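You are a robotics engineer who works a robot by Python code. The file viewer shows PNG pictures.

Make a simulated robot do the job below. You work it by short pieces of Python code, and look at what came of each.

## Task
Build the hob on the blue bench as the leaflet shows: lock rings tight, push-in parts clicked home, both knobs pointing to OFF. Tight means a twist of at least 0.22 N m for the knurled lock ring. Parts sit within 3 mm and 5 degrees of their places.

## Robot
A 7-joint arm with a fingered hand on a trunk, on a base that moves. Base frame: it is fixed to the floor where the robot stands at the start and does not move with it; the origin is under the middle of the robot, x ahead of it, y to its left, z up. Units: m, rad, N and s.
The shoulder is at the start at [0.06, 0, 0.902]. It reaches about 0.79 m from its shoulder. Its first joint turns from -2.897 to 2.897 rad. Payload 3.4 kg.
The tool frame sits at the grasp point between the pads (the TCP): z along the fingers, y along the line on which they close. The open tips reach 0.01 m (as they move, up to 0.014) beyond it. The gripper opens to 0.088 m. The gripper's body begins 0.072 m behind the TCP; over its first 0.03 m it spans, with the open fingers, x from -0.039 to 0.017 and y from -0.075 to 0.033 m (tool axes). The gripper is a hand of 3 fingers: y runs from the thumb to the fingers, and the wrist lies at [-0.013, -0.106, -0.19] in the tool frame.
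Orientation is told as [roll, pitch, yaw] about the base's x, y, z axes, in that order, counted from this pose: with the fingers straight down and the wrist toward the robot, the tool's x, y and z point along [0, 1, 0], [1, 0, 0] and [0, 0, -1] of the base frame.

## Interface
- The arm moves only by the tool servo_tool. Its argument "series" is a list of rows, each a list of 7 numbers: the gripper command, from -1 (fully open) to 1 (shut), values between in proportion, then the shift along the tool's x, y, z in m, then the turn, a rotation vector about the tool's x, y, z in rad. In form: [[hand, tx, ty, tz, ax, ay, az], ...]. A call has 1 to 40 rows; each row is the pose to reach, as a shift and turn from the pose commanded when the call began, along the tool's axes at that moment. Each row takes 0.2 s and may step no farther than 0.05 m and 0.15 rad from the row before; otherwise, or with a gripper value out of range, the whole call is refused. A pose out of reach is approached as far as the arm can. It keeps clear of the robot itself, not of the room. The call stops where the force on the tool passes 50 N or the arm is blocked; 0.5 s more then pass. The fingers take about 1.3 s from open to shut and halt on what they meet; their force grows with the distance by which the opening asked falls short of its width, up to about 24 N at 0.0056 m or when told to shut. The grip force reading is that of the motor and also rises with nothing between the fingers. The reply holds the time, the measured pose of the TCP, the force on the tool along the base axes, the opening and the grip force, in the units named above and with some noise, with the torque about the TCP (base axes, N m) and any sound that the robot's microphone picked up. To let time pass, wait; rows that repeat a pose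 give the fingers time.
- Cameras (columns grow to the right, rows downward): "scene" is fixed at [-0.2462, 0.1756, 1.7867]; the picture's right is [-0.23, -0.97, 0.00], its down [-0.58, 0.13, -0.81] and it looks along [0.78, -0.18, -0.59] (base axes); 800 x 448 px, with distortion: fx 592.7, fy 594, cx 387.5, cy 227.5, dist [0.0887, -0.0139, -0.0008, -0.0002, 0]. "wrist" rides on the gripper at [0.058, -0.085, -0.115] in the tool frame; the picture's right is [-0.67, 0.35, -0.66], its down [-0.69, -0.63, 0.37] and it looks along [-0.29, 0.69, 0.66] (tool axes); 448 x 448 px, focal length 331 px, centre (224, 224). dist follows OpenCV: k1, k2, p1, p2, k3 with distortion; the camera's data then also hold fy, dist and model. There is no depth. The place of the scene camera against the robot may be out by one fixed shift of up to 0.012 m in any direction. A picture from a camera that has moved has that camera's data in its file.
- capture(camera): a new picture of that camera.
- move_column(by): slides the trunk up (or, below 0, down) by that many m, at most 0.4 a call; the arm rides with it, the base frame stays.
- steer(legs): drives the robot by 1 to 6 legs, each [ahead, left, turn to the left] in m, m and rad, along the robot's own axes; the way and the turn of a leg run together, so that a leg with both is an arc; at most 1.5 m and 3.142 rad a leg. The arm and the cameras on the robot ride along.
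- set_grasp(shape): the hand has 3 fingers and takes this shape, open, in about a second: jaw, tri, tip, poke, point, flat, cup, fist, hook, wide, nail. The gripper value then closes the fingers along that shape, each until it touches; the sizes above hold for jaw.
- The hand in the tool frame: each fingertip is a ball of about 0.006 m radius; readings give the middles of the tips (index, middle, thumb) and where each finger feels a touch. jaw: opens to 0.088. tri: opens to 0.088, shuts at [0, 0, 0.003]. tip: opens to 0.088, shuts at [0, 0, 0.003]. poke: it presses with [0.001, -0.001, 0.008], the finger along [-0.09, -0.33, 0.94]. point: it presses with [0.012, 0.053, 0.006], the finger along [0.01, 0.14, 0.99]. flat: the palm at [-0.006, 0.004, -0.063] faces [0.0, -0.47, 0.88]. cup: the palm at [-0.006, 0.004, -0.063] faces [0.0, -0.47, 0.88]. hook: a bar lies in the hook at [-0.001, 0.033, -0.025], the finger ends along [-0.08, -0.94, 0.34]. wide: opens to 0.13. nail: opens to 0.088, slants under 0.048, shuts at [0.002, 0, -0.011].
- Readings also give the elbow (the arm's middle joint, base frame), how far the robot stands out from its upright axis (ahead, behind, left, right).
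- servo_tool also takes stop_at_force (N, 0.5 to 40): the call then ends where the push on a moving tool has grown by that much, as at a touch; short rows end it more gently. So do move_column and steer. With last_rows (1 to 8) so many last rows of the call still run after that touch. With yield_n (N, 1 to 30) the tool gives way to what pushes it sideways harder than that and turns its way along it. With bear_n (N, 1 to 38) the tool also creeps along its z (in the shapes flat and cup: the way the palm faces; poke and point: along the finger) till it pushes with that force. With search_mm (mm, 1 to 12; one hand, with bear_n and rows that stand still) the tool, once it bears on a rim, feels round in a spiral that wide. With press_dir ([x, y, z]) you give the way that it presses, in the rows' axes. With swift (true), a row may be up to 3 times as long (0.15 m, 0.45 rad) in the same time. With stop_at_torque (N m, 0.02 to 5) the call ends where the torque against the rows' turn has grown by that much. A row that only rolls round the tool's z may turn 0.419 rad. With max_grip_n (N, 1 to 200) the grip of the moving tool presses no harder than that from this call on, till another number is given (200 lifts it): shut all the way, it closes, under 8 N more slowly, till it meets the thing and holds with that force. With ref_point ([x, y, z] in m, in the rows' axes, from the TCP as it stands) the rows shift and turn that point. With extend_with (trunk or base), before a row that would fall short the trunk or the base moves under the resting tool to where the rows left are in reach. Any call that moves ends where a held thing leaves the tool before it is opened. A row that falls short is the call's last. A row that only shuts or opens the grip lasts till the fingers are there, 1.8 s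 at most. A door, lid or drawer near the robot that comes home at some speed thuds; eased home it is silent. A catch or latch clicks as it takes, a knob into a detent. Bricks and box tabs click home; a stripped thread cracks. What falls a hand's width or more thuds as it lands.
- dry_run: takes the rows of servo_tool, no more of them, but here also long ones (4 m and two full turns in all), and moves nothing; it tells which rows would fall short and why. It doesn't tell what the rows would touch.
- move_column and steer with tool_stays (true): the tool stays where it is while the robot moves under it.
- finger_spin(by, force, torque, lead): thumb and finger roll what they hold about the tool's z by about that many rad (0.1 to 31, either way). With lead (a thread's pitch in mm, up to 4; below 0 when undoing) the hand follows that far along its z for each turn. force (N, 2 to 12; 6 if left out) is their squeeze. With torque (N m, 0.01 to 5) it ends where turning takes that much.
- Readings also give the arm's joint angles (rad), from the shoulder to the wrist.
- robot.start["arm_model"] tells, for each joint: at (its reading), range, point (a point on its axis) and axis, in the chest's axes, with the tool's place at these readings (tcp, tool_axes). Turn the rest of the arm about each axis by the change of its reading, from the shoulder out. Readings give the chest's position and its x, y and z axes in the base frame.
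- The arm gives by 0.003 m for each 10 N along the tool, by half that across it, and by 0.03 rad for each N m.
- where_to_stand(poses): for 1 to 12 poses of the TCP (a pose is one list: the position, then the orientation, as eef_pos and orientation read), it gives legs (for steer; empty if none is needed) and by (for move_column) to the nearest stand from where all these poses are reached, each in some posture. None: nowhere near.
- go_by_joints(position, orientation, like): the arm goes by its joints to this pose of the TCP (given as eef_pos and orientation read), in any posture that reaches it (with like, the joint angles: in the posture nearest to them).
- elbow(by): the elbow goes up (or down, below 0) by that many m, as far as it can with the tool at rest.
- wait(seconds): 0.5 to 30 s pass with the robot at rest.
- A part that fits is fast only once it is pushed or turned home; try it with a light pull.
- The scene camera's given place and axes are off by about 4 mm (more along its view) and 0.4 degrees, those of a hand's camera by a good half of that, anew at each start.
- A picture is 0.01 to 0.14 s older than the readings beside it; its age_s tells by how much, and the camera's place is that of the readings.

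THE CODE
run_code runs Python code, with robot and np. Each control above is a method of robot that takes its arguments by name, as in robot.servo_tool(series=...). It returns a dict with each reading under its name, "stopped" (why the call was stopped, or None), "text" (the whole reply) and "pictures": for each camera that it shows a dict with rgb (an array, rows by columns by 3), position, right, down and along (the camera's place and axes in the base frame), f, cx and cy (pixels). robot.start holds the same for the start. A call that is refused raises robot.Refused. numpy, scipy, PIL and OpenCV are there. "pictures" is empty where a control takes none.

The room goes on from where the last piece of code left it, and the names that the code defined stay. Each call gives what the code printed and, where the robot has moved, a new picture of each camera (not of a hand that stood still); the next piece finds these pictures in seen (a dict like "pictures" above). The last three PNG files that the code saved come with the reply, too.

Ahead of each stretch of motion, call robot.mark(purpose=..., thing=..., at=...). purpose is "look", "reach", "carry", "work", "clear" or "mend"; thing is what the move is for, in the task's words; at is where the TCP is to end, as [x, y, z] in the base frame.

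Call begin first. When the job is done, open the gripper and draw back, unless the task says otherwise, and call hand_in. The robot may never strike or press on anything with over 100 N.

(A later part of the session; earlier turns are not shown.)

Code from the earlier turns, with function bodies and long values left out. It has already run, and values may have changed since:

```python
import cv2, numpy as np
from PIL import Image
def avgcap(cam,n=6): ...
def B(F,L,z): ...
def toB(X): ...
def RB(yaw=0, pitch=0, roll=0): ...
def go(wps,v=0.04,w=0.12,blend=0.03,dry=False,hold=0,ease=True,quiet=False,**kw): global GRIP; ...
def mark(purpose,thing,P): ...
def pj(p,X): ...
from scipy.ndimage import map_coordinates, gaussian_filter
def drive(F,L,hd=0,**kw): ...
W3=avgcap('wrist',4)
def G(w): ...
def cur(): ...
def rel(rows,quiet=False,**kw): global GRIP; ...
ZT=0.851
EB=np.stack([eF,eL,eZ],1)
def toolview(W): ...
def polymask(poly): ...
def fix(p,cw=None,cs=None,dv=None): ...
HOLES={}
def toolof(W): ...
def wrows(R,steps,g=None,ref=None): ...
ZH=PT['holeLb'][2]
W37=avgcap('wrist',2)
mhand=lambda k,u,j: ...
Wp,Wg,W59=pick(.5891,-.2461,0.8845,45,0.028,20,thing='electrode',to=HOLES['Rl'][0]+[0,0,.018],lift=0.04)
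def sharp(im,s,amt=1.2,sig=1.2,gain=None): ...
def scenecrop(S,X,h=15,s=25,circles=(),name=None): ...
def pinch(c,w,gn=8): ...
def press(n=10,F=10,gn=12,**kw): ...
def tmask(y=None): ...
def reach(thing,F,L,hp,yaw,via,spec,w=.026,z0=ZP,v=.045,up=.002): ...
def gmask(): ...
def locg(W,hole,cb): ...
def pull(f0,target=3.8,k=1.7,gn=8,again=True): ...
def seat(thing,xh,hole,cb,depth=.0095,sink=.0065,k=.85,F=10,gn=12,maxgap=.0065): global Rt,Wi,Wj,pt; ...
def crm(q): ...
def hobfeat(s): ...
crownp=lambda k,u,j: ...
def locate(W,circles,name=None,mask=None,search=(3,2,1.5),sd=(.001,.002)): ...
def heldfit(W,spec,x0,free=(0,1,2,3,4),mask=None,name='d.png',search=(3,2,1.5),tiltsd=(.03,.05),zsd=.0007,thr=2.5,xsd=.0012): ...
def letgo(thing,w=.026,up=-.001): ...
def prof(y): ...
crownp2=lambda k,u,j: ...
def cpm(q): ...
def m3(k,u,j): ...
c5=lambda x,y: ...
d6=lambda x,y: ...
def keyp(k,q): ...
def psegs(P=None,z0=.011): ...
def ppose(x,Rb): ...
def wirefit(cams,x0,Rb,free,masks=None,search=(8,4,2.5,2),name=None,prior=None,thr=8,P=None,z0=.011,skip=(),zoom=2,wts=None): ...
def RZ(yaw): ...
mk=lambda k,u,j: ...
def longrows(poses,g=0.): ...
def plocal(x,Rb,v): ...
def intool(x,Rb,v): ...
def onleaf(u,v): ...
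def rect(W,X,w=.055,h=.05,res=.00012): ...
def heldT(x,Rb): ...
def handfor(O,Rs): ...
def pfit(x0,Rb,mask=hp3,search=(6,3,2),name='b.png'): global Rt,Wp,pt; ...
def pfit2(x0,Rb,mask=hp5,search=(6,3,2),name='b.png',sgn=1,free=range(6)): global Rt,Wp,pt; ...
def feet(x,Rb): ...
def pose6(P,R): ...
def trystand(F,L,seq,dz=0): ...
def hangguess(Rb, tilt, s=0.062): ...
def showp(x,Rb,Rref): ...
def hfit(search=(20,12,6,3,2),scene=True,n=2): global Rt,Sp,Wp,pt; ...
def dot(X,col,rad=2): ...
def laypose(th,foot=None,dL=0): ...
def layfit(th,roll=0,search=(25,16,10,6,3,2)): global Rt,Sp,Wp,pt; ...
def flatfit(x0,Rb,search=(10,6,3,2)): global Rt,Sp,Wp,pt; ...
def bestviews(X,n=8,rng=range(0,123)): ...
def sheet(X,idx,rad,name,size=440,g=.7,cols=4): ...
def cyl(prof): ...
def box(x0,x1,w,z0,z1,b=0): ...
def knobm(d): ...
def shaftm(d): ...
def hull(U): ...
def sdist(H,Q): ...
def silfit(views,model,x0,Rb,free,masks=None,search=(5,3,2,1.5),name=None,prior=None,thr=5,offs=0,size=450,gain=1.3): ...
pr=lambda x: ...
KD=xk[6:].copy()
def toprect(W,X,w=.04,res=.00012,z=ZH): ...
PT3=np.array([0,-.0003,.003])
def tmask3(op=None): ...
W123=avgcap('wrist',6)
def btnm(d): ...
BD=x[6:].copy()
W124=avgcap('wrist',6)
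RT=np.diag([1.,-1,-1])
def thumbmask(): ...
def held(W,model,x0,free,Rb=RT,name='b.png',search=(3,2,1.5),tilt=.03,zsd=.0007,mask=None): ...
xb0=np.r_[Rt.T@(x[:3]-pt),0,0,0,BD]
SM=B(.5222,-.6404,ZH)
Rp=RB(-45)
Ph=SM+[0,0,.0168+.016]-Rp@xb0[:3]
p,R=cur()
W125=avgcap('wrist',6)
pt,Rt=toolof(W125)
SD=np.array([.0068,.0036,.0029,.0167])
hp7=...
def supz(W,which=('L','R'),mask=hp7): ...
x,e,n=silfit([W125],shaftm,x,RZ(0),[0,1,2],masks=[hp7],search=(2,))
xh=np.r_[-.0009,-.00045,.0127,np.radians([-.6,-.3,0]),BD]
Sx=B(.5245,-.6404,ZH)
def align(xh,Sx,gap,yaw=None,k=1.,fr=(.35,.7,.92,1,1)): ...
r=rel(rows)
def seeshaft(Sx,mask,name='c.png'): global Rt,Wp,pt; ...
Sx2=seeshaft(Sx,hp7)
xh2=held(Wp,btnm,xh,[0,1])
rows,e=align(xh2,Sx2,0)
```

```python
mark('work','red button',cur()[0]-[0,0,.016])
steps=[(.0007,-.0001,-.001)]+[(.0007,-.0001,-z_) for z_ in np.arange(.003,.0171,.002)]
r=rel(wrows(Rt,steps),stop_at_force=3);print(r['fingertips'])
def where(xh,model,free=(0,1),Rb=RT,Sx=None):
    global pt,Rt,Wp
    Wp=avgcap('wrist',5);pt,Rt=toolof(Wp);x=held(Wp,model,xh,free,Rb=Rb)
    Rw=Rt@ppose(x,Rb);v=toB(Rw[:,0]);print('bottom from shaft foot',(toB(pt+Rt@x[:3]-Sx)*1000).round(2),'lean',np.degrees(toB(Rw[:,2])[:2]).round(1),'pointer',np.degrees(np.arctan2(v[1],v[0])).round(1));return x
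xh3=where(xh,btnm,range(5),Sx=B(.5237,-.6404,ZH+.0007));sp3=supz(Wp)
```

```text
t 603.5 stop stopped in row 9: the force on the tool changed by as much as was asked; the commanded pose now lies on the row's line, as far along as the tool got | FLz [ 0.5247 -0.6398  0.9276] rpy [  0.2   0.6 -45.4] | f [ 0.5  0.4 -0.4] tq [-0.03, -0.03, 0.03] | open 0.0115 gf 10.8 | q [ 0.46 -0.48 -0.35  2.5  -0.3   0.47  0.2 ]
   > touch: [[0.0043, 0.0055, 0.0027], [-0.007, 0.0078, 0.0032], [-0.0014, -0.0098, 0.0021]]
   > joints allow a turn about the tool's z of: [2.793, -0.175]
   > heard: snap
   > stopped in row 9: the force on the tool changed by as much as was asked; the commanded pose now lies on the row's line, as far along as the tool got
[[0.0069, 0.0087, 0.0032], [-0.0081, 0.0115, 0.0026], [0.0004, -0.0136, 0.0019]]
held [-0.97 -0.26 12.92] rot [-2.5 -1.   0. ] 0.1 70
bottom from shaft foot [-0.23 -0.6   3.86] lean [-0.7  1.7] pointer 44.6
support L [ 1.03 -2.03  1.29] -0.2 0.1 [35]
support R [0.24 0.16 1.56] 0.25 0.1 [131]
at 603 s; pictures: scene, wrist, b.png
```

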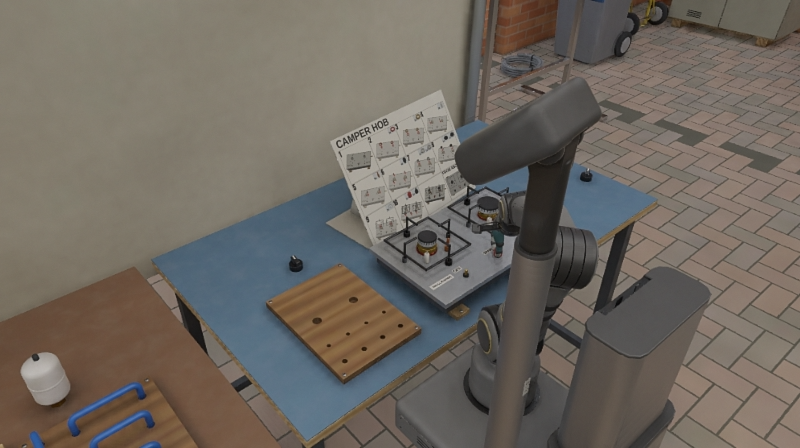

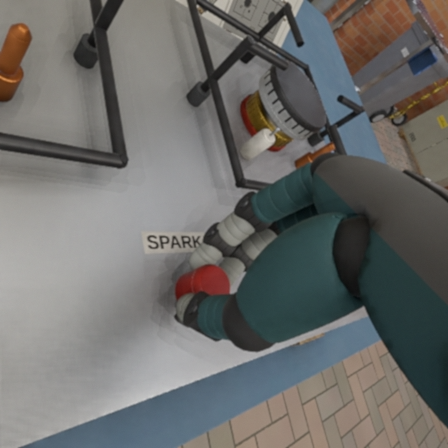

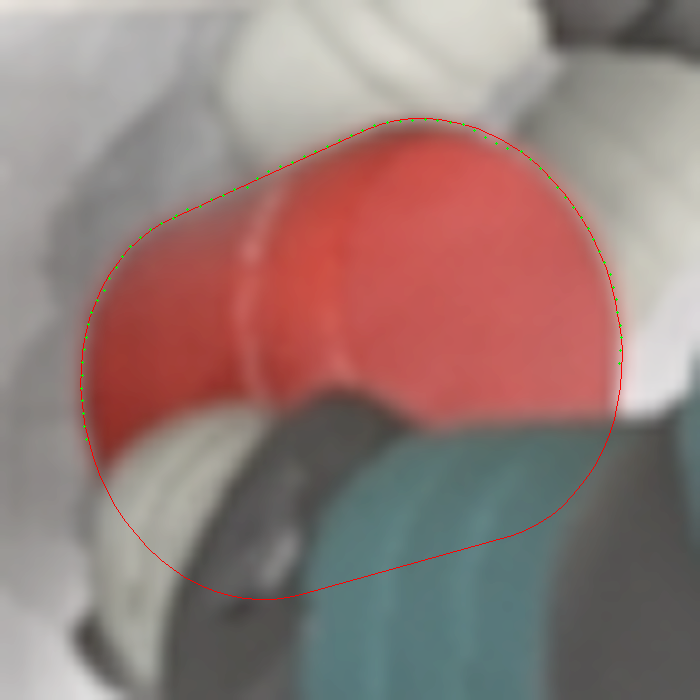

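```python
r=press(5,8,12);f0=r['force'][2]
xh3=where(xh3,btnm,(0,1,2),Sx=B(.5237,-.6404,ZH+.0007))
r=pull(f0,target=3.8,k=2.0,gn=12);print(r['fingertips'])
xh4=where(xh3,btnm,(0,1,2),Sx=B(.5237,-.6404,ZH+.0007));sp4=supz(Wp)
```

```text
t 604.6 stop None | FLz [ 0.5244 -0.6404  0.9254] rpy [  0.3   0.5 -45.5] | f [1.3 0.  8.1] tq [-0.06, 0.01, -0.04] | open 0.0116 gf 11.7 | q [ 0.46 -0.48 -0.35  2.51 -0.3   0.46  0.2 ]
   > mean force: [-0.19, 1.27, 6.23]
   > touch: [[0.0054, 0.0063, 0.0029], [-0.0061, 0.0083, 0.0038], [-0.0015, -0.0106, 0.002]]
   > joints allow a turn about the tool's z of: [2.793, -0.175]
held [-1.18  0.26 12.27] rot [-2.5 -1.   0. ] 0.1 70
bottom from shaft foot [ 1.21 -0.6   2.36] lean [-1.   1.9] pointer 44.5
t 606.0 stop None | FLz [ 0.5242 -0.6405  0.9271] rpy [  0.3   0.7 -45.5] | f [ 0.6  1.2 -2.7] tq [-0.01, -0.03, 0.01] | open 0.0094 gf 12.3 | q [ 0.46 -0.48 -0.35  2.5  -0.3   0.47  0.2 ]
   > mean force: [0.49, 1.43, -2.69]
   > touch: [[0.0052, 0.0059, 0.0025], [-0.0059, 0.0079, 0.003], [-0.0012, -0.0102, 0.002]]
   > joints allow a turn about the tool's z of: [2.793, -0.175]
t 606.8 stop None | FLz [ 0.5245 -0.6408  0.9275] rpy [  0.3   0.7 -45.5] | f [-0.1  1.3 -6.2] tq [-0.02, 0.01, -0.04] | open 0.0089 gf 11.4 | q [ 0.46 -0.48 -0.35  2.5  -0.3   0.48  0.2 ]
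   > mean force: [-1.47, 1.04, -5.65]
   > touch: [[0.0049, 0.0055, 0.003], [-0.0066, 0.0073, 0.0035], [-0.0017, -0.0096, 0.0016]]
   > joints allow a turn about the tool's z of: [2.793, -0.175]
[[0.008, 0.0092, 0.0041], [-0.0065, 0.0103, 0.0023], [-0.0005, -0.0137, 0.0028]]
held [-0.75 -0.88 13.47] rot [-2.5 -1.   0. ] 0.1 71
bottom from shaft foot [ 0.13 -0.46  3.19] lean [-0.7  1.8] pointer 44.6
support L [ 1.06 -1.71  0.62] -0.09 0.08 [36]
support R [0.42 0.7  1.06] 0.4 0.1 [131]
at 607 s; pictures: scene, wrist, b.png
```

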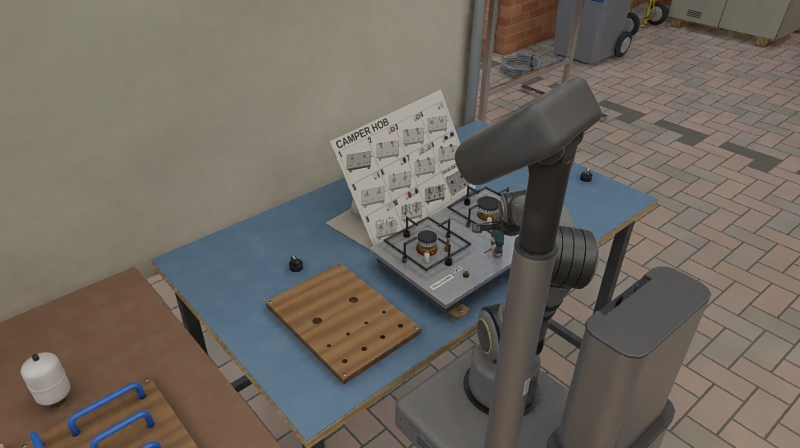

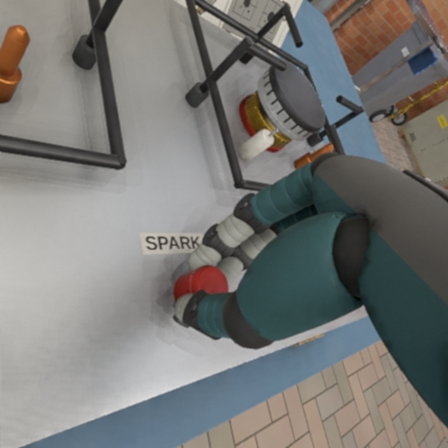

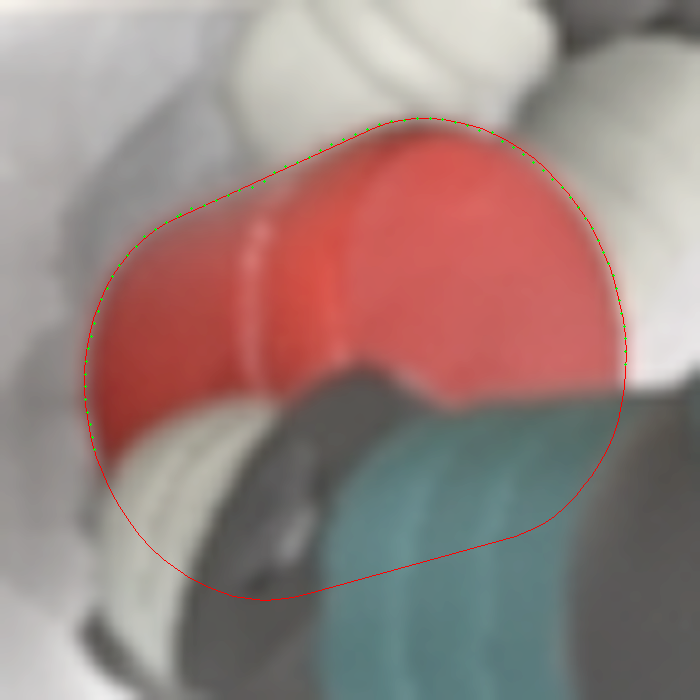

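```python
p,R=cur();mark('clear','red button',p+[0,0,.05])
r=rel([[1,0,0,.0015,0,0,0],[G(.034),0,0,.0015,0,0,0]],quiet=True);print(r['opening'],r['force'],r.get('heard'))
HK=.0105;Rg=RB(-51.5);Pg=B(.86,-.2933,ZT+HK)-Rg@PT3
mark('reach','knob',Pg);p,R=cur()
r=go([(p+[0,0,.07],R),(B(.60,-.55,1.01),RB(-47),G(.045)),(B(.80,-.34,.98),Rg,G(.054)),(Pg+[0,0,.045],Rg),(Pg+[0,0,.003],Rg)],v=.035,blend=.025,hold=1,max_grip_n=200)
W126=avgcap('wrist',6);pt,Rt=toolof(W126);print(r['fingertips'])
xk,e,n=silfit([W126,W123,W3,W37],knobm,np.r_[B(.86,-.2933,ZT),0,0,0,KD],RZ(-6.5),[0,1,5]+list(range(6,15)),masks=[tmask(),None,mhand,mhand],name='b.png',search=(5,3,2,1.5),offs=.001,prior=lambda x:np.repeat((x[6:]-KD)/np.array([1,1,2,1,2,2,2,.7,.5])*1000*.15,9))
print(toB(xk[:3]),np.degrees(xk[5]),(xk[6:]*1000).round(2),e,n)
Image.fromarray(sharp(W126['rgb'],2)).save('a.png')
```

```text
0.0338 [-0.1, 0.1, 0.4] None
t 612.9 stop None | FLz [ 0.8585 -0.2913  0.8672] rpy [  0.1  -0.2 -51.4] | f [ 0.3 -0.3  0.2] tq [-0.03, 0.01, 0.01] | open 0.0521 gf 0.1 | q [-0.09  0.87  0.55  1.13 -1.12  1.27  1.72]
   > joints allow a turn about the tool's z of: [0.524, -2.443]
[[0.008, 0.0325, 0.0034], [-0.0069, 0.0326, 0.0031], [0.0001, -0.0334, 0.0015]]
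[ 0.8606 -0.2931  0.851 ] -0.4926471562566813 [16.43 15.45 15.17  5.13 28.13  1.   14.2   1.57  0.85] 0.11 743
at 613 s; pictures: scene, wrist, b.png, a.png
```

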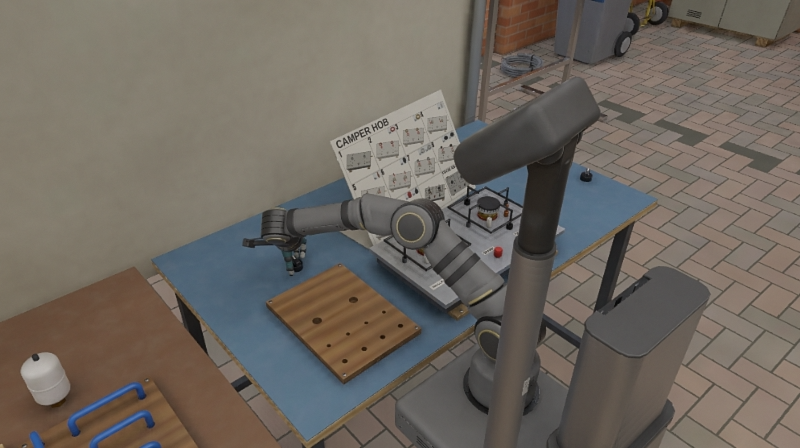

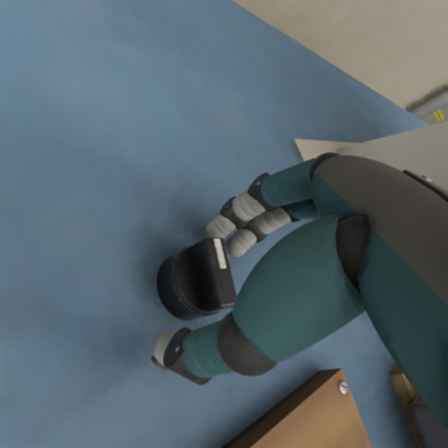

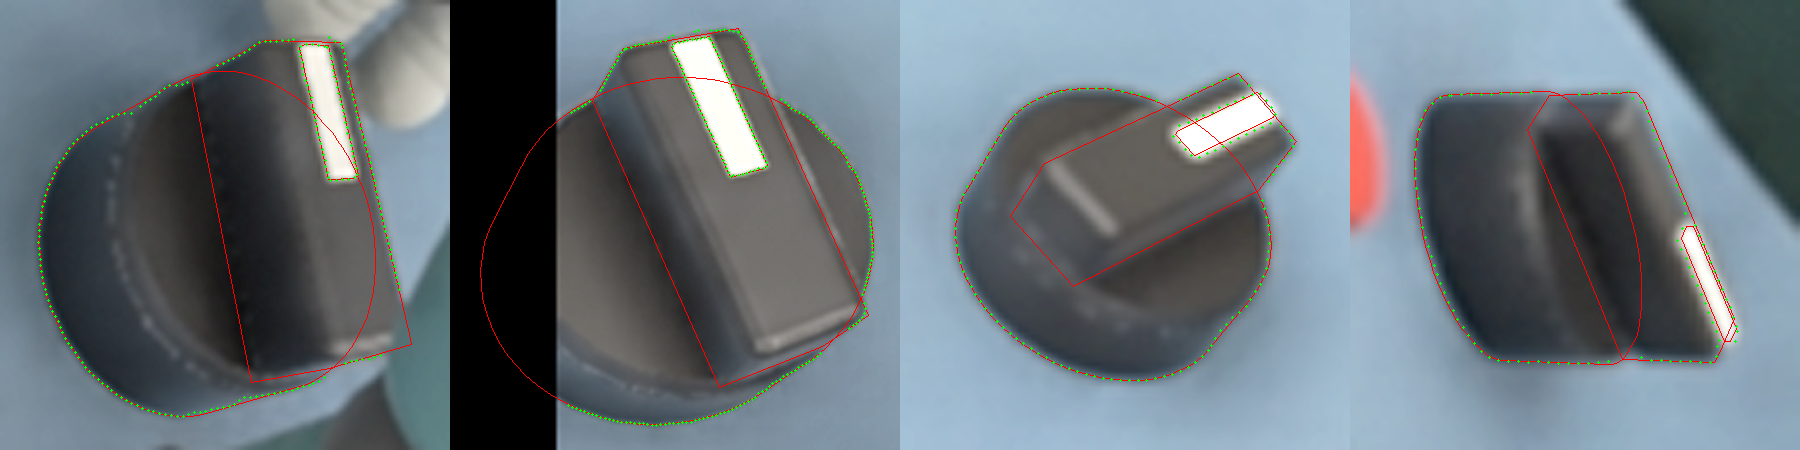

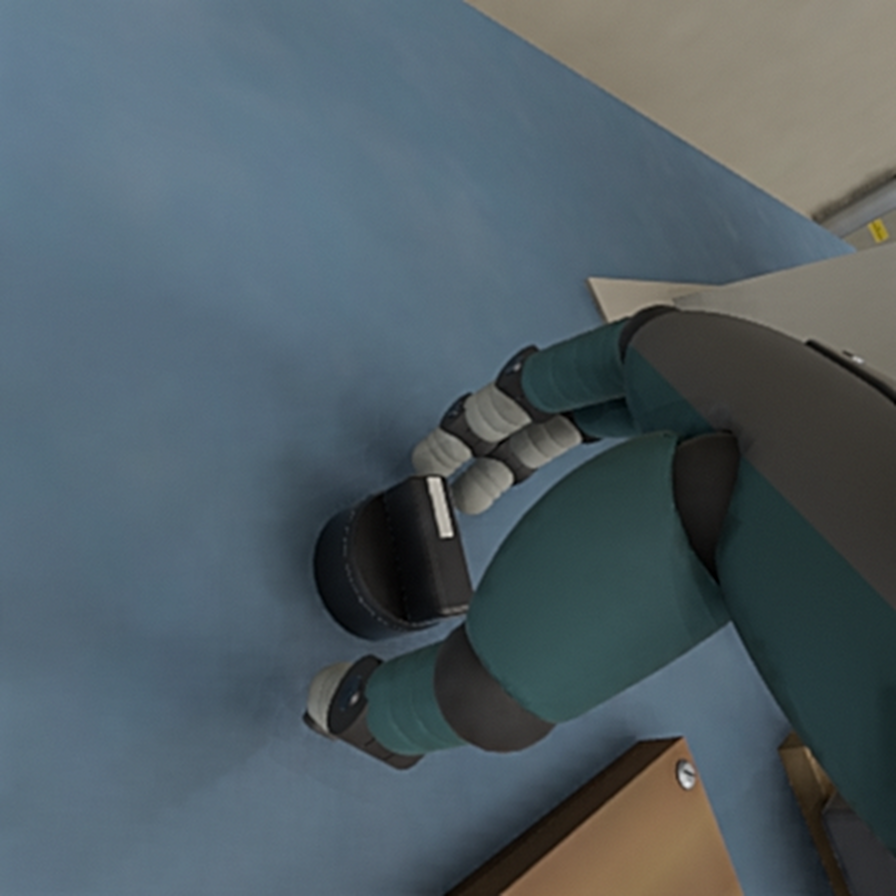

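```python
KD=xk[6:].copy()
def gripknob(W,x0,Rb):
    global pt,Rt,Wp,RTK
    pt,Rt=toolof(W)
    x,e,n=silfit([W],knobm,x0,Rb,[0,1,5],masks=[tmask()],search=(5,3,2,1.5));c=Rt.T@(x[:3]+[0,0,HK]-pt)-PT3;print(toB(x[:3]),np.degrees(x[5]),e,n,c*1000)
    r=pinch(c,.042,gn=14);print(r.get('touch'))
    Wp=avgcap('wrist',6);pt,Rt=toolof(Wp)
    x,e,n=silfit([Wp],knobm,x,Rb,[0,1,5],masks=[tmask()],search=(5,3,2,1.5),name='b.png',size=700);print(toB(x[:3]),np.degrees(x[5]),e,n)
    RTK=Rt.T@ppose(x,Rb);x0=np.r_[Rt.T@(x[:3]-pt),0,0,0,KD];print('in tool',x0[:3]*1000);return x0
xk0=gripknob(W126,np.r_[xk[:6],KD],RZ(-6.5));W127=Wp
```

```text
[ 0.8612 -0.2931  0.851 ] -0.5823229169103837 0.2 230 [1.654  3.3063 3.9028]
t 615.5 stop None | FLz [ 0.8625 -0.2929  0.8628] rpy [  0.1  -0.1 -51.4] | f [-0.1  0.5  0.5] tq [0.03, -0.03, -0.01] | open 0.0255 gf 12.7 | q [-0.09  0.89  0.54  1.11 -1.12  1.27  1.71]
   > mean force: [0.06, -0.19, -0.28]
   > touch: [[0.0064, 0.0128, 0.0021], [-0.0067, 0.0152, 0.0028], [-0.0008, -0.017, 0.0015]]
   > joints allow a turn about the tool's z of: [0.349, -2.443]
[[0.0071, 0.0163, 0.0028], [-0.0074, 0.0181, 0.0031], [0.0, -0.0213, 0.0022]]
[[0.0064, 0.0128, 0.0021], [-0.0067, 0.0152, 0.0028], [-0.0008, -0.017, 0.0015]]
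[ 0.8612 -0.2922  0.851 ] 0.37599848793280366 0.2 157
in tool [-1.4752 -1.2433 12.744 ]
at 615 s; pictures: scene, wrist, b.png
```

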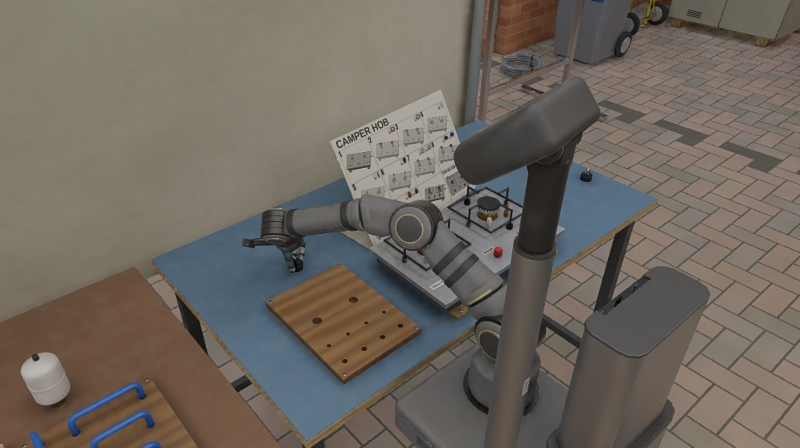

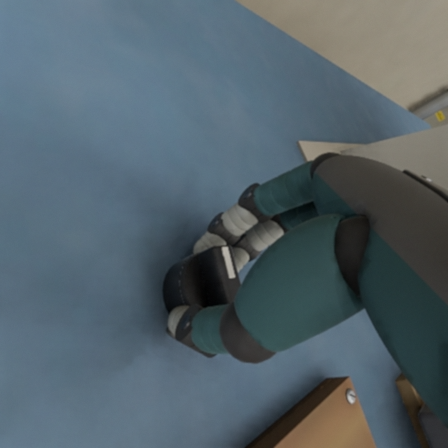

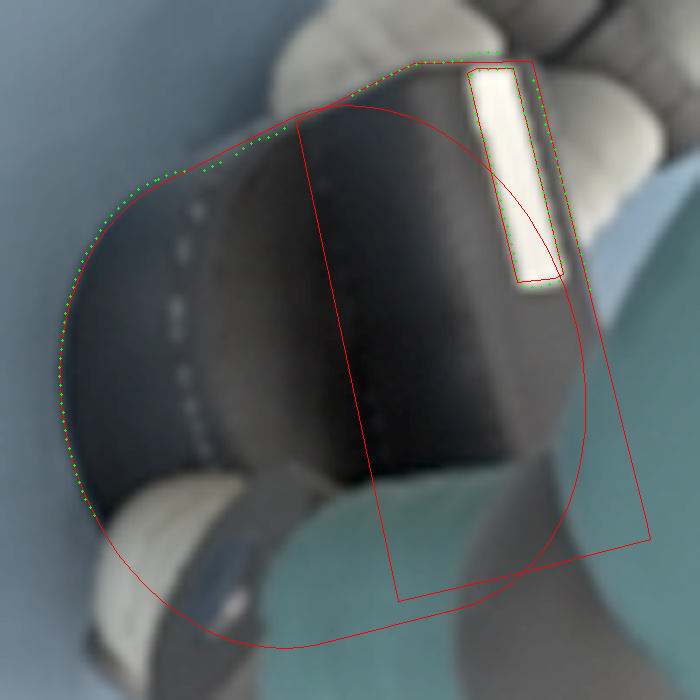

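```python
SL=B(.5225,-.5323,ZH)
def knobhand(xk0,S,h):
    Rw=RZ(0)@ppose(xk0,RTK).T;return S+[0,0,h]-Rw@xk0[:3],Rw
Ph,Rp=knobhand(xk0,SL,.0167+.022)
mark('carry','knob',knobhand(xk0,SL,.0036)[0])
p,R=cur()
r=go([(p+[0,0,.05],R),(B(.76,-.22,.99),Rp),(B(.61,-.125,1.005),Rp)],v=.04,blend=.04,quiet=True)
r=drive(.165,-.84)
r=go([(Ph+[0,0,.025],Rp),(Ph,Rp)],v=.025,blend=.015,hold=1);print(r['fingertips'],r.get('touch'))
W128=avgcap('wrist',6);pt,Rt=toolof(W128)
xh=held(W128,knobm,xk0,range(6),Rb=RTK)
Image.fromarray(sharp(W128['rgb'],2)).save('a.png')
```

```text
t 621.5 stop None | FLz [ 0.5295 -0.55    1.0067] rpy [  0.2   0.1 -45.3] | f [-0.2 -0.4 -0.4] tq [-0.01, -0.01, 0.02] | open 0.0247 gf 14.6 | q [-0.36  0.38  0.84  1.49 -0.86  1.68  2.02]
   > touch: [[0.0058, 0.013, 0.0028], [-0.0077, 0.0153, 0.0038], [-0.0004, -0.0171, 0.0021]]
base [ 0.1659 -0.8389  0.9834] -0.1 [0.4, 0.259, 0.423, 0.259]
t 622.7 stop None | FLz [ 0.5235 -0.5331  0.9633] rpy [  0.2   0.1 -45.3] | f [-0.5  0.5 -0.1] tq [-0.01, 0.0, 0.0] | open 0.0247 gf 14.1 | q [-0.43  0.46  0.81  1.53 -0.9   1.63  2.13]
   > touch: [[0.0059, 0.0132, 0.0026], [-0.0067, 0.0156, 0.0023], [0.0002, -0.0176, 0.0025]]
   > joints allow a turn about the tool's z of: [0.698, -1.396]
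[[0.007, 0.0157, 0.0032], [-0.0077, 0.0184, 0.0032], [0.0015, -0.0208, 0.0023]] [[0.0059, 0.0132, 0.0026], [-0.0067, 0.0156, 0.0023], [0.0002, -0.0176, 0.0025]]
held [-1.02 -1.38 12.42] rot [-0.2  0.3 -1.6] 0.09 158
at 623 s; pictures: scene, wrist, b.png, a.png
```

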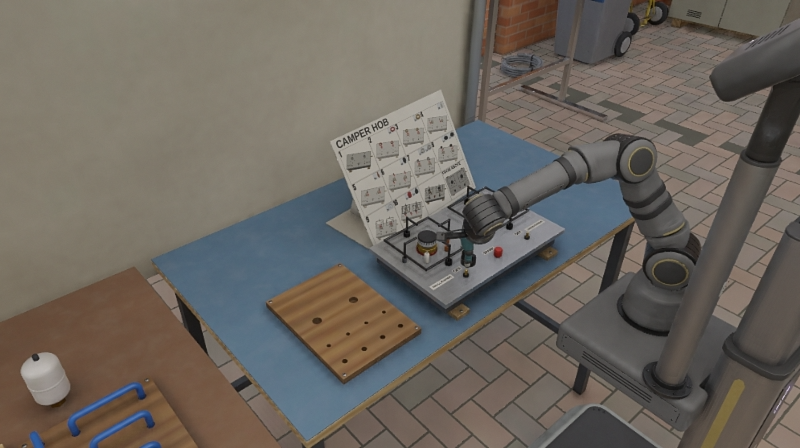

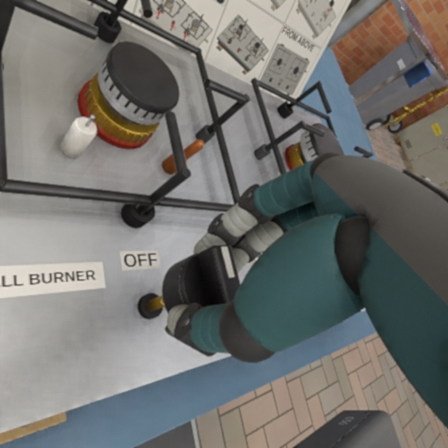

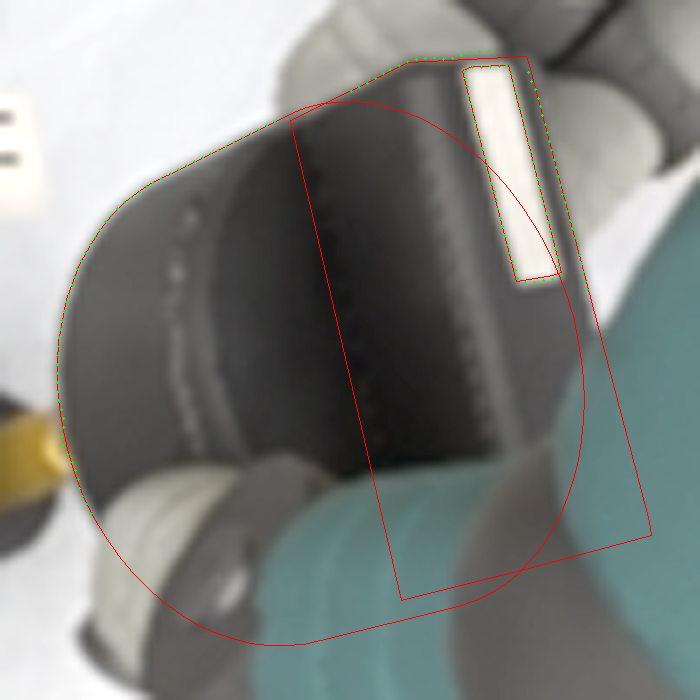

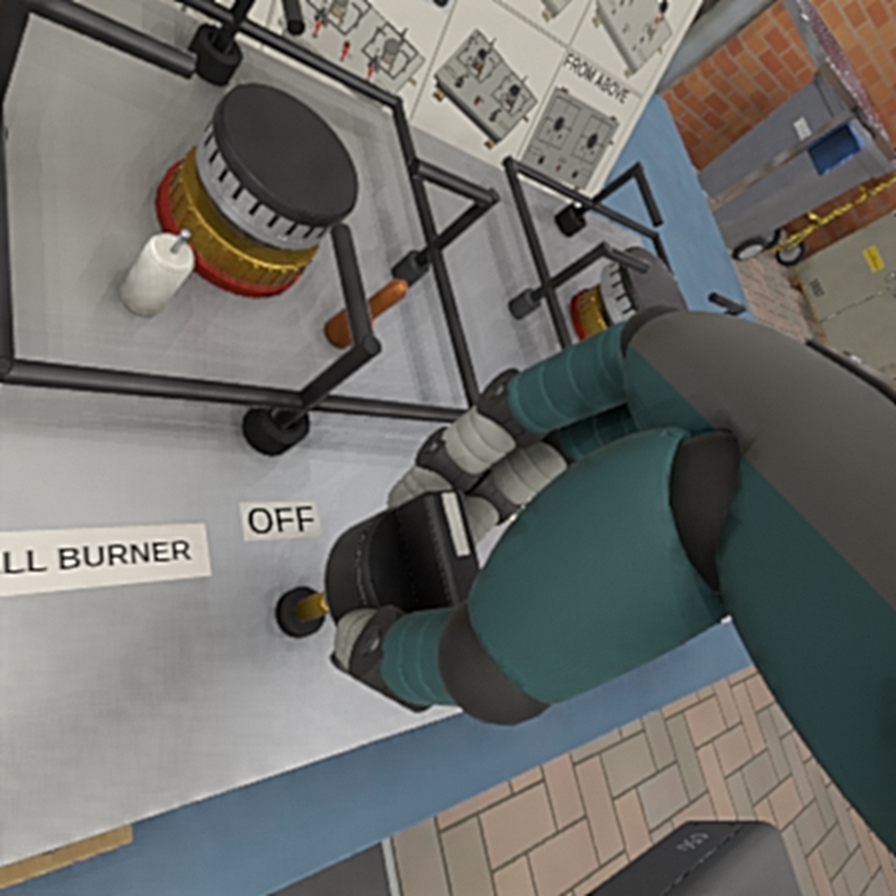

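```python
hp8=polymask([(161,305),(162,275),(180,258),(192,240),(250,180),(312,150),(448,150),(448,448),(365,312),(265,365),(200,357),(163,332)])
def refshaft(W,S,s):
    sp=supz(W,(s,),hp8)[s];dz=sp[2]-ZH-.0009
    x,e,n=silfit([W],shaftm,np.r_[S+[0,0,dz],0,0,0,SD],RZ(0),[0,1],masks=[hp8],search=(8,5,3,2),name='c.png',size=600);print('shaft',toB(x[:3]),e,n)
    g=plocal(sp,RZ(-90),[0,-.0716,0]);return x[:3],x[:3]-g
def shaftfrom(W,s,relv):
    sp=supz(W,(s,),hp8)[s];return plocal(sp,RZ(-90),[0,-.0716,0])+relv
Sx,relL=refshaft(W128,SL,'L')
rows,e=align(xh,Sx,.002,yaw=0);r=rel(rows)
W129=avgcap('wrist',6);pt,Rt=toolof(W129);Sx2=shaftfrom(W129,'L',relL);print(toB(Sx2))
xh2=held(W129,knobm,xh,range(6),Rb=RTK);rows,e=align(xh2,Sx2,0,yaw=0)
S129=avgcap('scene',8);scenecrop(S129,SL+[0,0,.022],h=18,s=24,circles=[(pt+Rt@xh2[:3],.0164,EB),(SL+[0,0,.0036],.0068,EB)],name='a.png')
```

```text
support L [1.44 0.25 2.55] -0.07 0.08 [132]
shaft [ 0.5242 -0.5319  0.9119] 0.2 77
bottom from shaft top [-2.05  0.07 22.88] turn [-0.1  0.3 -1.6]
t 623.8 stop None | FLz [ 0.5246 -0.5341  0.9419] rpy [ -0.1   0.5 -46.9] | f [-0.5 -0.1  0.4] tq [0.01, 0.04, 0.05] | open 0.0242 gf 13.7 | q [-0.44  0.5   0.79  1.55 -0.91  1.6   2.18]
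   > touch: [[0.0063, 0.0129, 0.0033], [-0.0066, 0.015, 0.0037], [-0.0009, -0.0165, 0.002]]
   > joints allow a turn about the tool's z of: [0.873, -1.222]
support L [ 1.74 -0.85  1.23] -0.11 0.1 [109]
[ 0.5245 -0.5329  0.9106]
held [-1.72 -0.65 12.97] rot [-0.4  0.3 -3.5] 0.1 157
bottom from shaft top [ 0.27 -1.61  2.19] turn [-0.1  0.  -1.8]
at 624 s; pictures: scene, wrist, c.png, b.png, a.png
```

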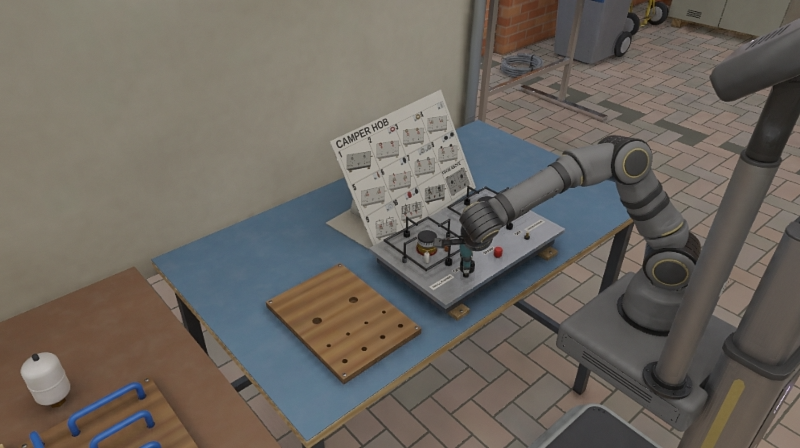

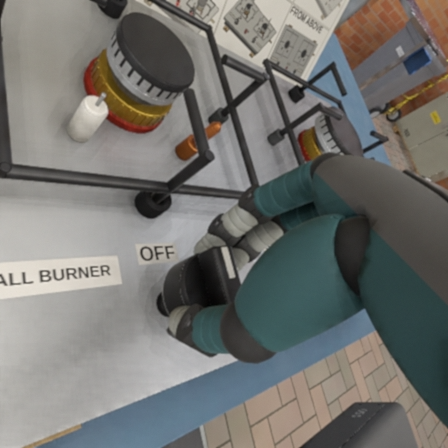

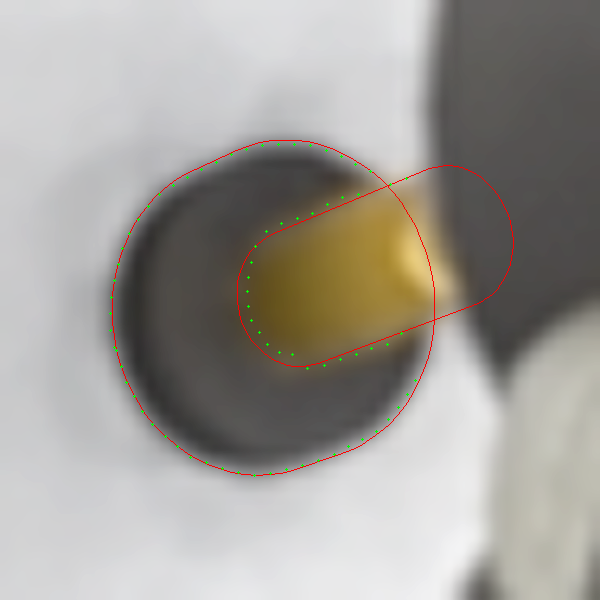

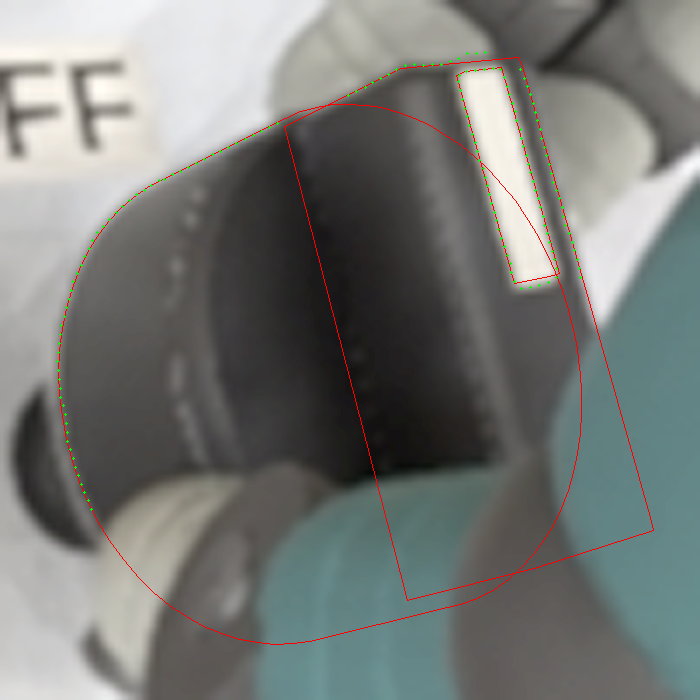

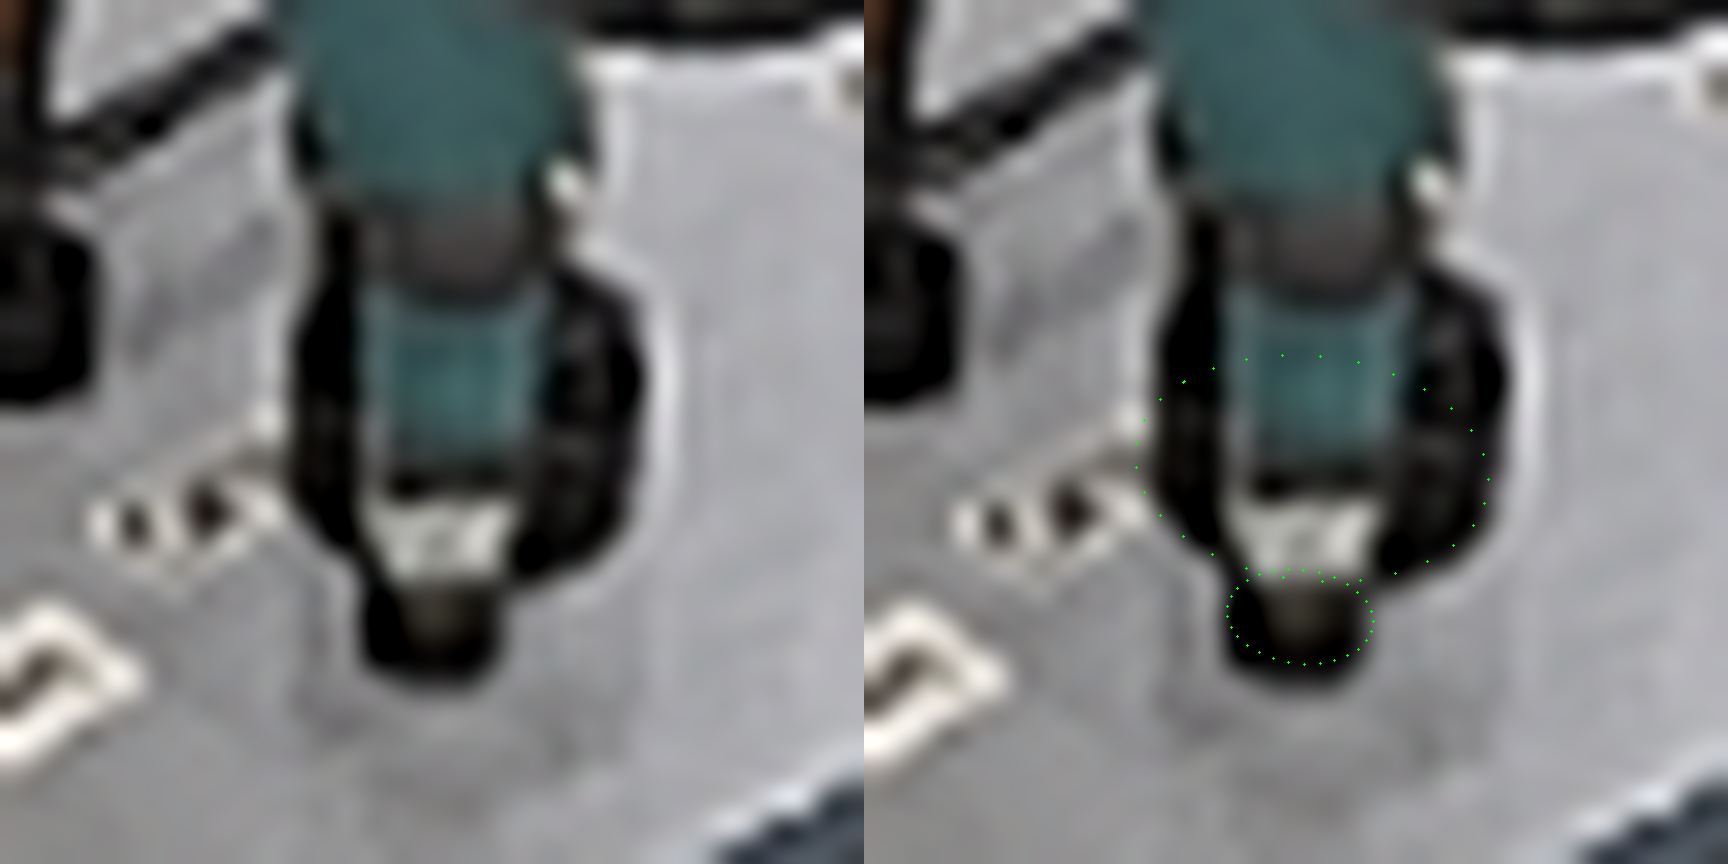

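```python
for W in (W127,W128,W129):
    x0=xk0.copy();x0[2]=.0126
    xx=held(W,knobm,x0,(0,1,3,4,5),Rb=RTK,tilt=.02,name=None)
xh2=xx;rows,e=align(xh2,Sx2,0,yaw=0)
# scene: side edges of the knob's base against the collar
def sidefit(S,c,r_,zs,up=np.array([0,0,1.])):
    cam=fix(S);im=gaussian_filter(S['rgb'].astype(float).mean(2),.4);v=c-cam['position'];t=np.cross(v,up);t/=np.linalg.norm(t);out=[]
    for z_ in zs:
        ed=[]
        for sg in (-1,1):
            ss=np.arange(-.005,.005,.0001);P=c+up*z_+np.outer(sg*(r_+ss),t);f=lambda d:map_coordinates(im,pj(cam,P+sg*d*t)[:,::-1].T,order=3)
            ed.append(sg*(r_+ss[np.argmax(f(.001)-f(-.001))]))
        out.append((np.mean(ed),(ed[1]-ed[0])/2))
    return np.array(out)*1000,toB(t)
o,t=sidefit(S129,SL,.0164,(.021,.024,.027,.030));print('knob',o.round(2).tolist(),t)
o,t=sidefit(S129,SL,.0068,(.001,.002,.003));print('collar',o.round(2).tolist())
print('wrist says',toB(pt+Rt@xh2[:3]-Sx2)@t*1000)
hpk=polymask([(164,290),(200,250),(200,340),(168,330),(168,316)])
x,e_,n=silfit([W129],shaftm,np.r_[Sx2,0,0,0,SD],RZ(0),[0,1],masks=[lambda k,u,j:u[0]>162.5],search=(3,2),name='c.png',size=600);print('collar in wrist',toB(x[:3]),e_,n)
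```

```text
held [-1.1  -1.26 12.6 ] rot [ 0.   1.  -1.9] 0.1 152
held [-1.06 -1.3  12.6 ] rot [-0.   0.4 -1.4] 0.1 159
held [-1.62 -0.84 12.6 ] rot [-0.7  0.1 -3.6] 0.1 156
bottom from shaft top [ 0.22 -1.4   2.56] turn [ 0.2  0.2 -2. ]
knob [[0.7, 15.9], [1.0, 16.3], [0.95, 16.45], [0.8, 16.4]] [-0.7713 -0.6365  0.    ]
collar [[-0.25, 6.65], [-0.3, 6.7], [-0.35, 6.75]]
wrist says 0.722911645957976
collar in wrist [ 0.5244 -0.5328  0.9106] 0.08 22
at 624 s; pictures: c.png
```

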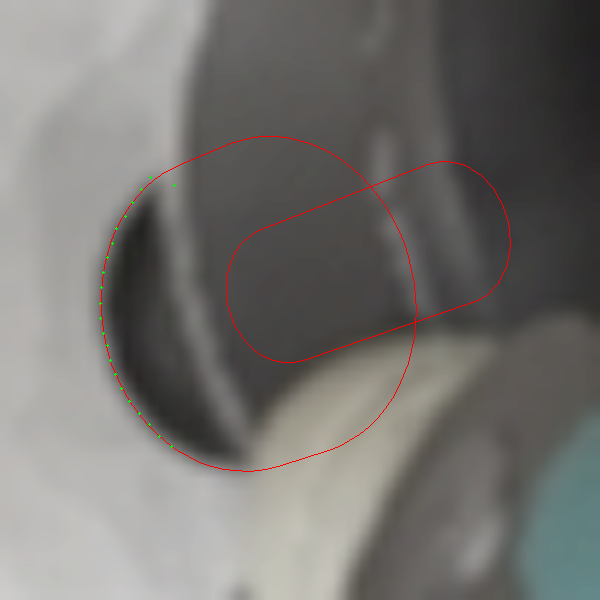

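```python
pt,Rt=toolof(W129);mark('work','knob',cur()[0]-[0,0,.0155])
rv=np.radians([.1,.1,-2.0]);ref=Rt@xh2[:3]
steps=[(0,.0012,-.0004,rv*.7),(0,.0016,-.0012,rv)]+[(0,.0016,-z_,rv) for z_ in (.003,.005,.007,.009)]
r=rel(wrows(Rt,steps,ref=ref),stop_at_force=3);print(r['fingertips'])
def wherek(x0,s,relv,zfix=.0126):
    global pt,Rt,Wp
    Wp=avgcap('wrist',6);pt,Rt=toolof(Wp);S_=shaftfrom(Wp,s,relv);x0=x0.copy();x0[2]=zfix
    x=held(Wp,knobm,x0,(0,1,3,4,5),Rb=RTK,tilt=.03)
    Rw=Rt@ppose(x,RTK);v=toB(Rw[:,0]);print('bottom from shaft foot',(toB(pt+Rt@x[:3]-S_)*1000).round(2),'lean',np.degrees(toB(Rw[:,2])[:2]).round(1),'pointer',np.degrees(np.arctan2(v[1],v[0])).round(1));return x,S_
xh3,Sx3=wherek(xh2,'L',relL)
```

```text
t 625.4 stop None | FLz [ 0.5267 -0.5313  0.9339] rpy [ -0.1   0.3 -48.6] | f [-1.5 -1.6  0.7] tq [-0.04, -0.03, -0.03] | open 0.0242 gf 14.9 | q [-0.46  0.53  0.78  1.53 -0.91  1.61  2.22]
   > touch: [[0.0051, 0.013, 0.0017], [-0.0065, 0.0146, 0.0035], [-0.0022, -0.0167, 0.0021]]
   > joints allow a turn about the tool's z of: [0.873, -1.396]
[[0.007, 0.0157, 0.0032], [-0.0077, 0.0184, 0.0032], [-0.0006, -0.0204, 0.0019]]
support L [-0.39 -0.69  0.09] -0.13 0.2 [106]
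held [-2.49 -1.18 12.6 ] rot [ 0.3 -1.3 -4.4] 0.1 153
bottom from shaft foot [ 0.11  0.79 11.34] lean [1.5 0.5] pointer 1.1
at 625 s; pictures: scene, wrist, b.png
```

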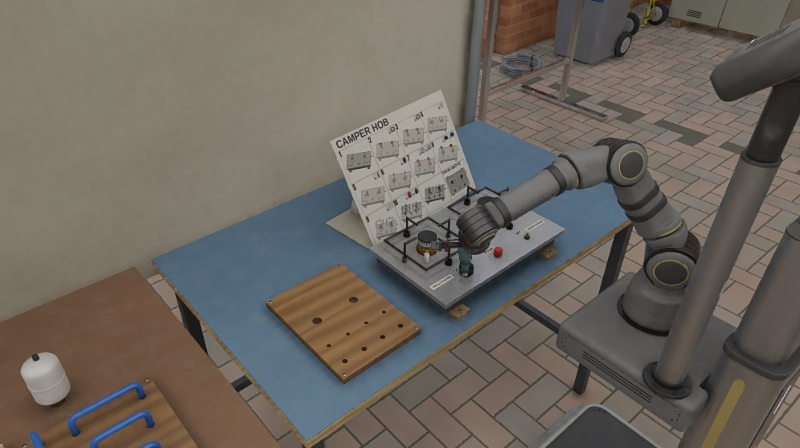

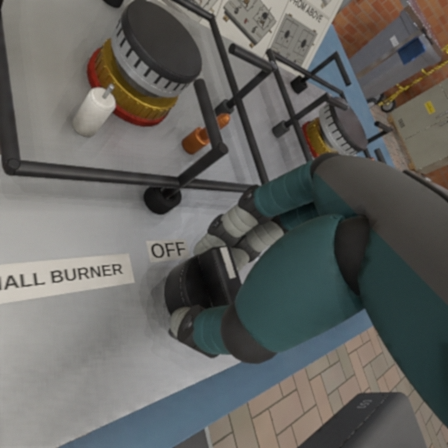

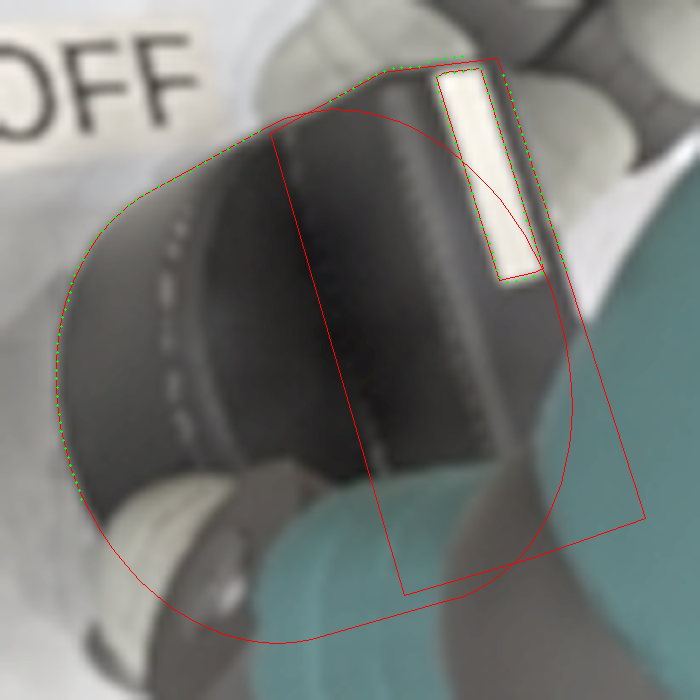

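```python
rv=np.radians([0,0,-.5]);ref=Rt@xh3[:3]
steps=[(-.0009,-.0007,-z_,rv) for z_ in (.001,.003,.005,.007,.0085,.010)]
r=rel(wrows(Rt,steps,ref=ref),stop_at_force=4);print(r['fingertips'])
xh4,Sx4=wherek(xh3,'L',relL)
```

```text
t 627.0 stop stopped in row 6: the force on the tool changed by as much as was asked; the commanded pose now lies on the row's line, as far along as the tool got | FLz [ 0.5253 -0.5311  0.9279] rpy [ -0.1   0.2 -48.9] | f [ 0.8  1.5 -1.7] tq [0.0, -0.06, 0.02] | open 0.0247 gf 14.0 | q [-0.46  0.53  0.77  1.55 -0.91  1.6   2.24]
   > touch: [[0.0066, 0.0136, 0.0032], [-0.0073, 0.0144, 0.0027], [-0.0008, -0.0174, 0.0016]]
   > joints allow a turn about the tool's z of: [0.873, -1.396]
   > heard: snap
   > stopped in row 6: the force on the tool changed by as much as was asked; the commanded pose now lies on the row's line, as far along as the tool got
[[0.007, 0.0157, 0.0032], [-0.0083, 0.017, 0.003], [-0.0005, -0.021, 0.0017]]
support L [1.41 0.33 1.12] -0.1 0.1 [103]
held [-1.41 -1.27 12.6 ] rot [-0.3  0.3 -3.7] 0.1 154
bottom from shaft foot [0.13 0.52 3.84] lean [-0.2 -0.1] pointer -0.0
at 627 s; pictures: scene, wrist, b.png
```

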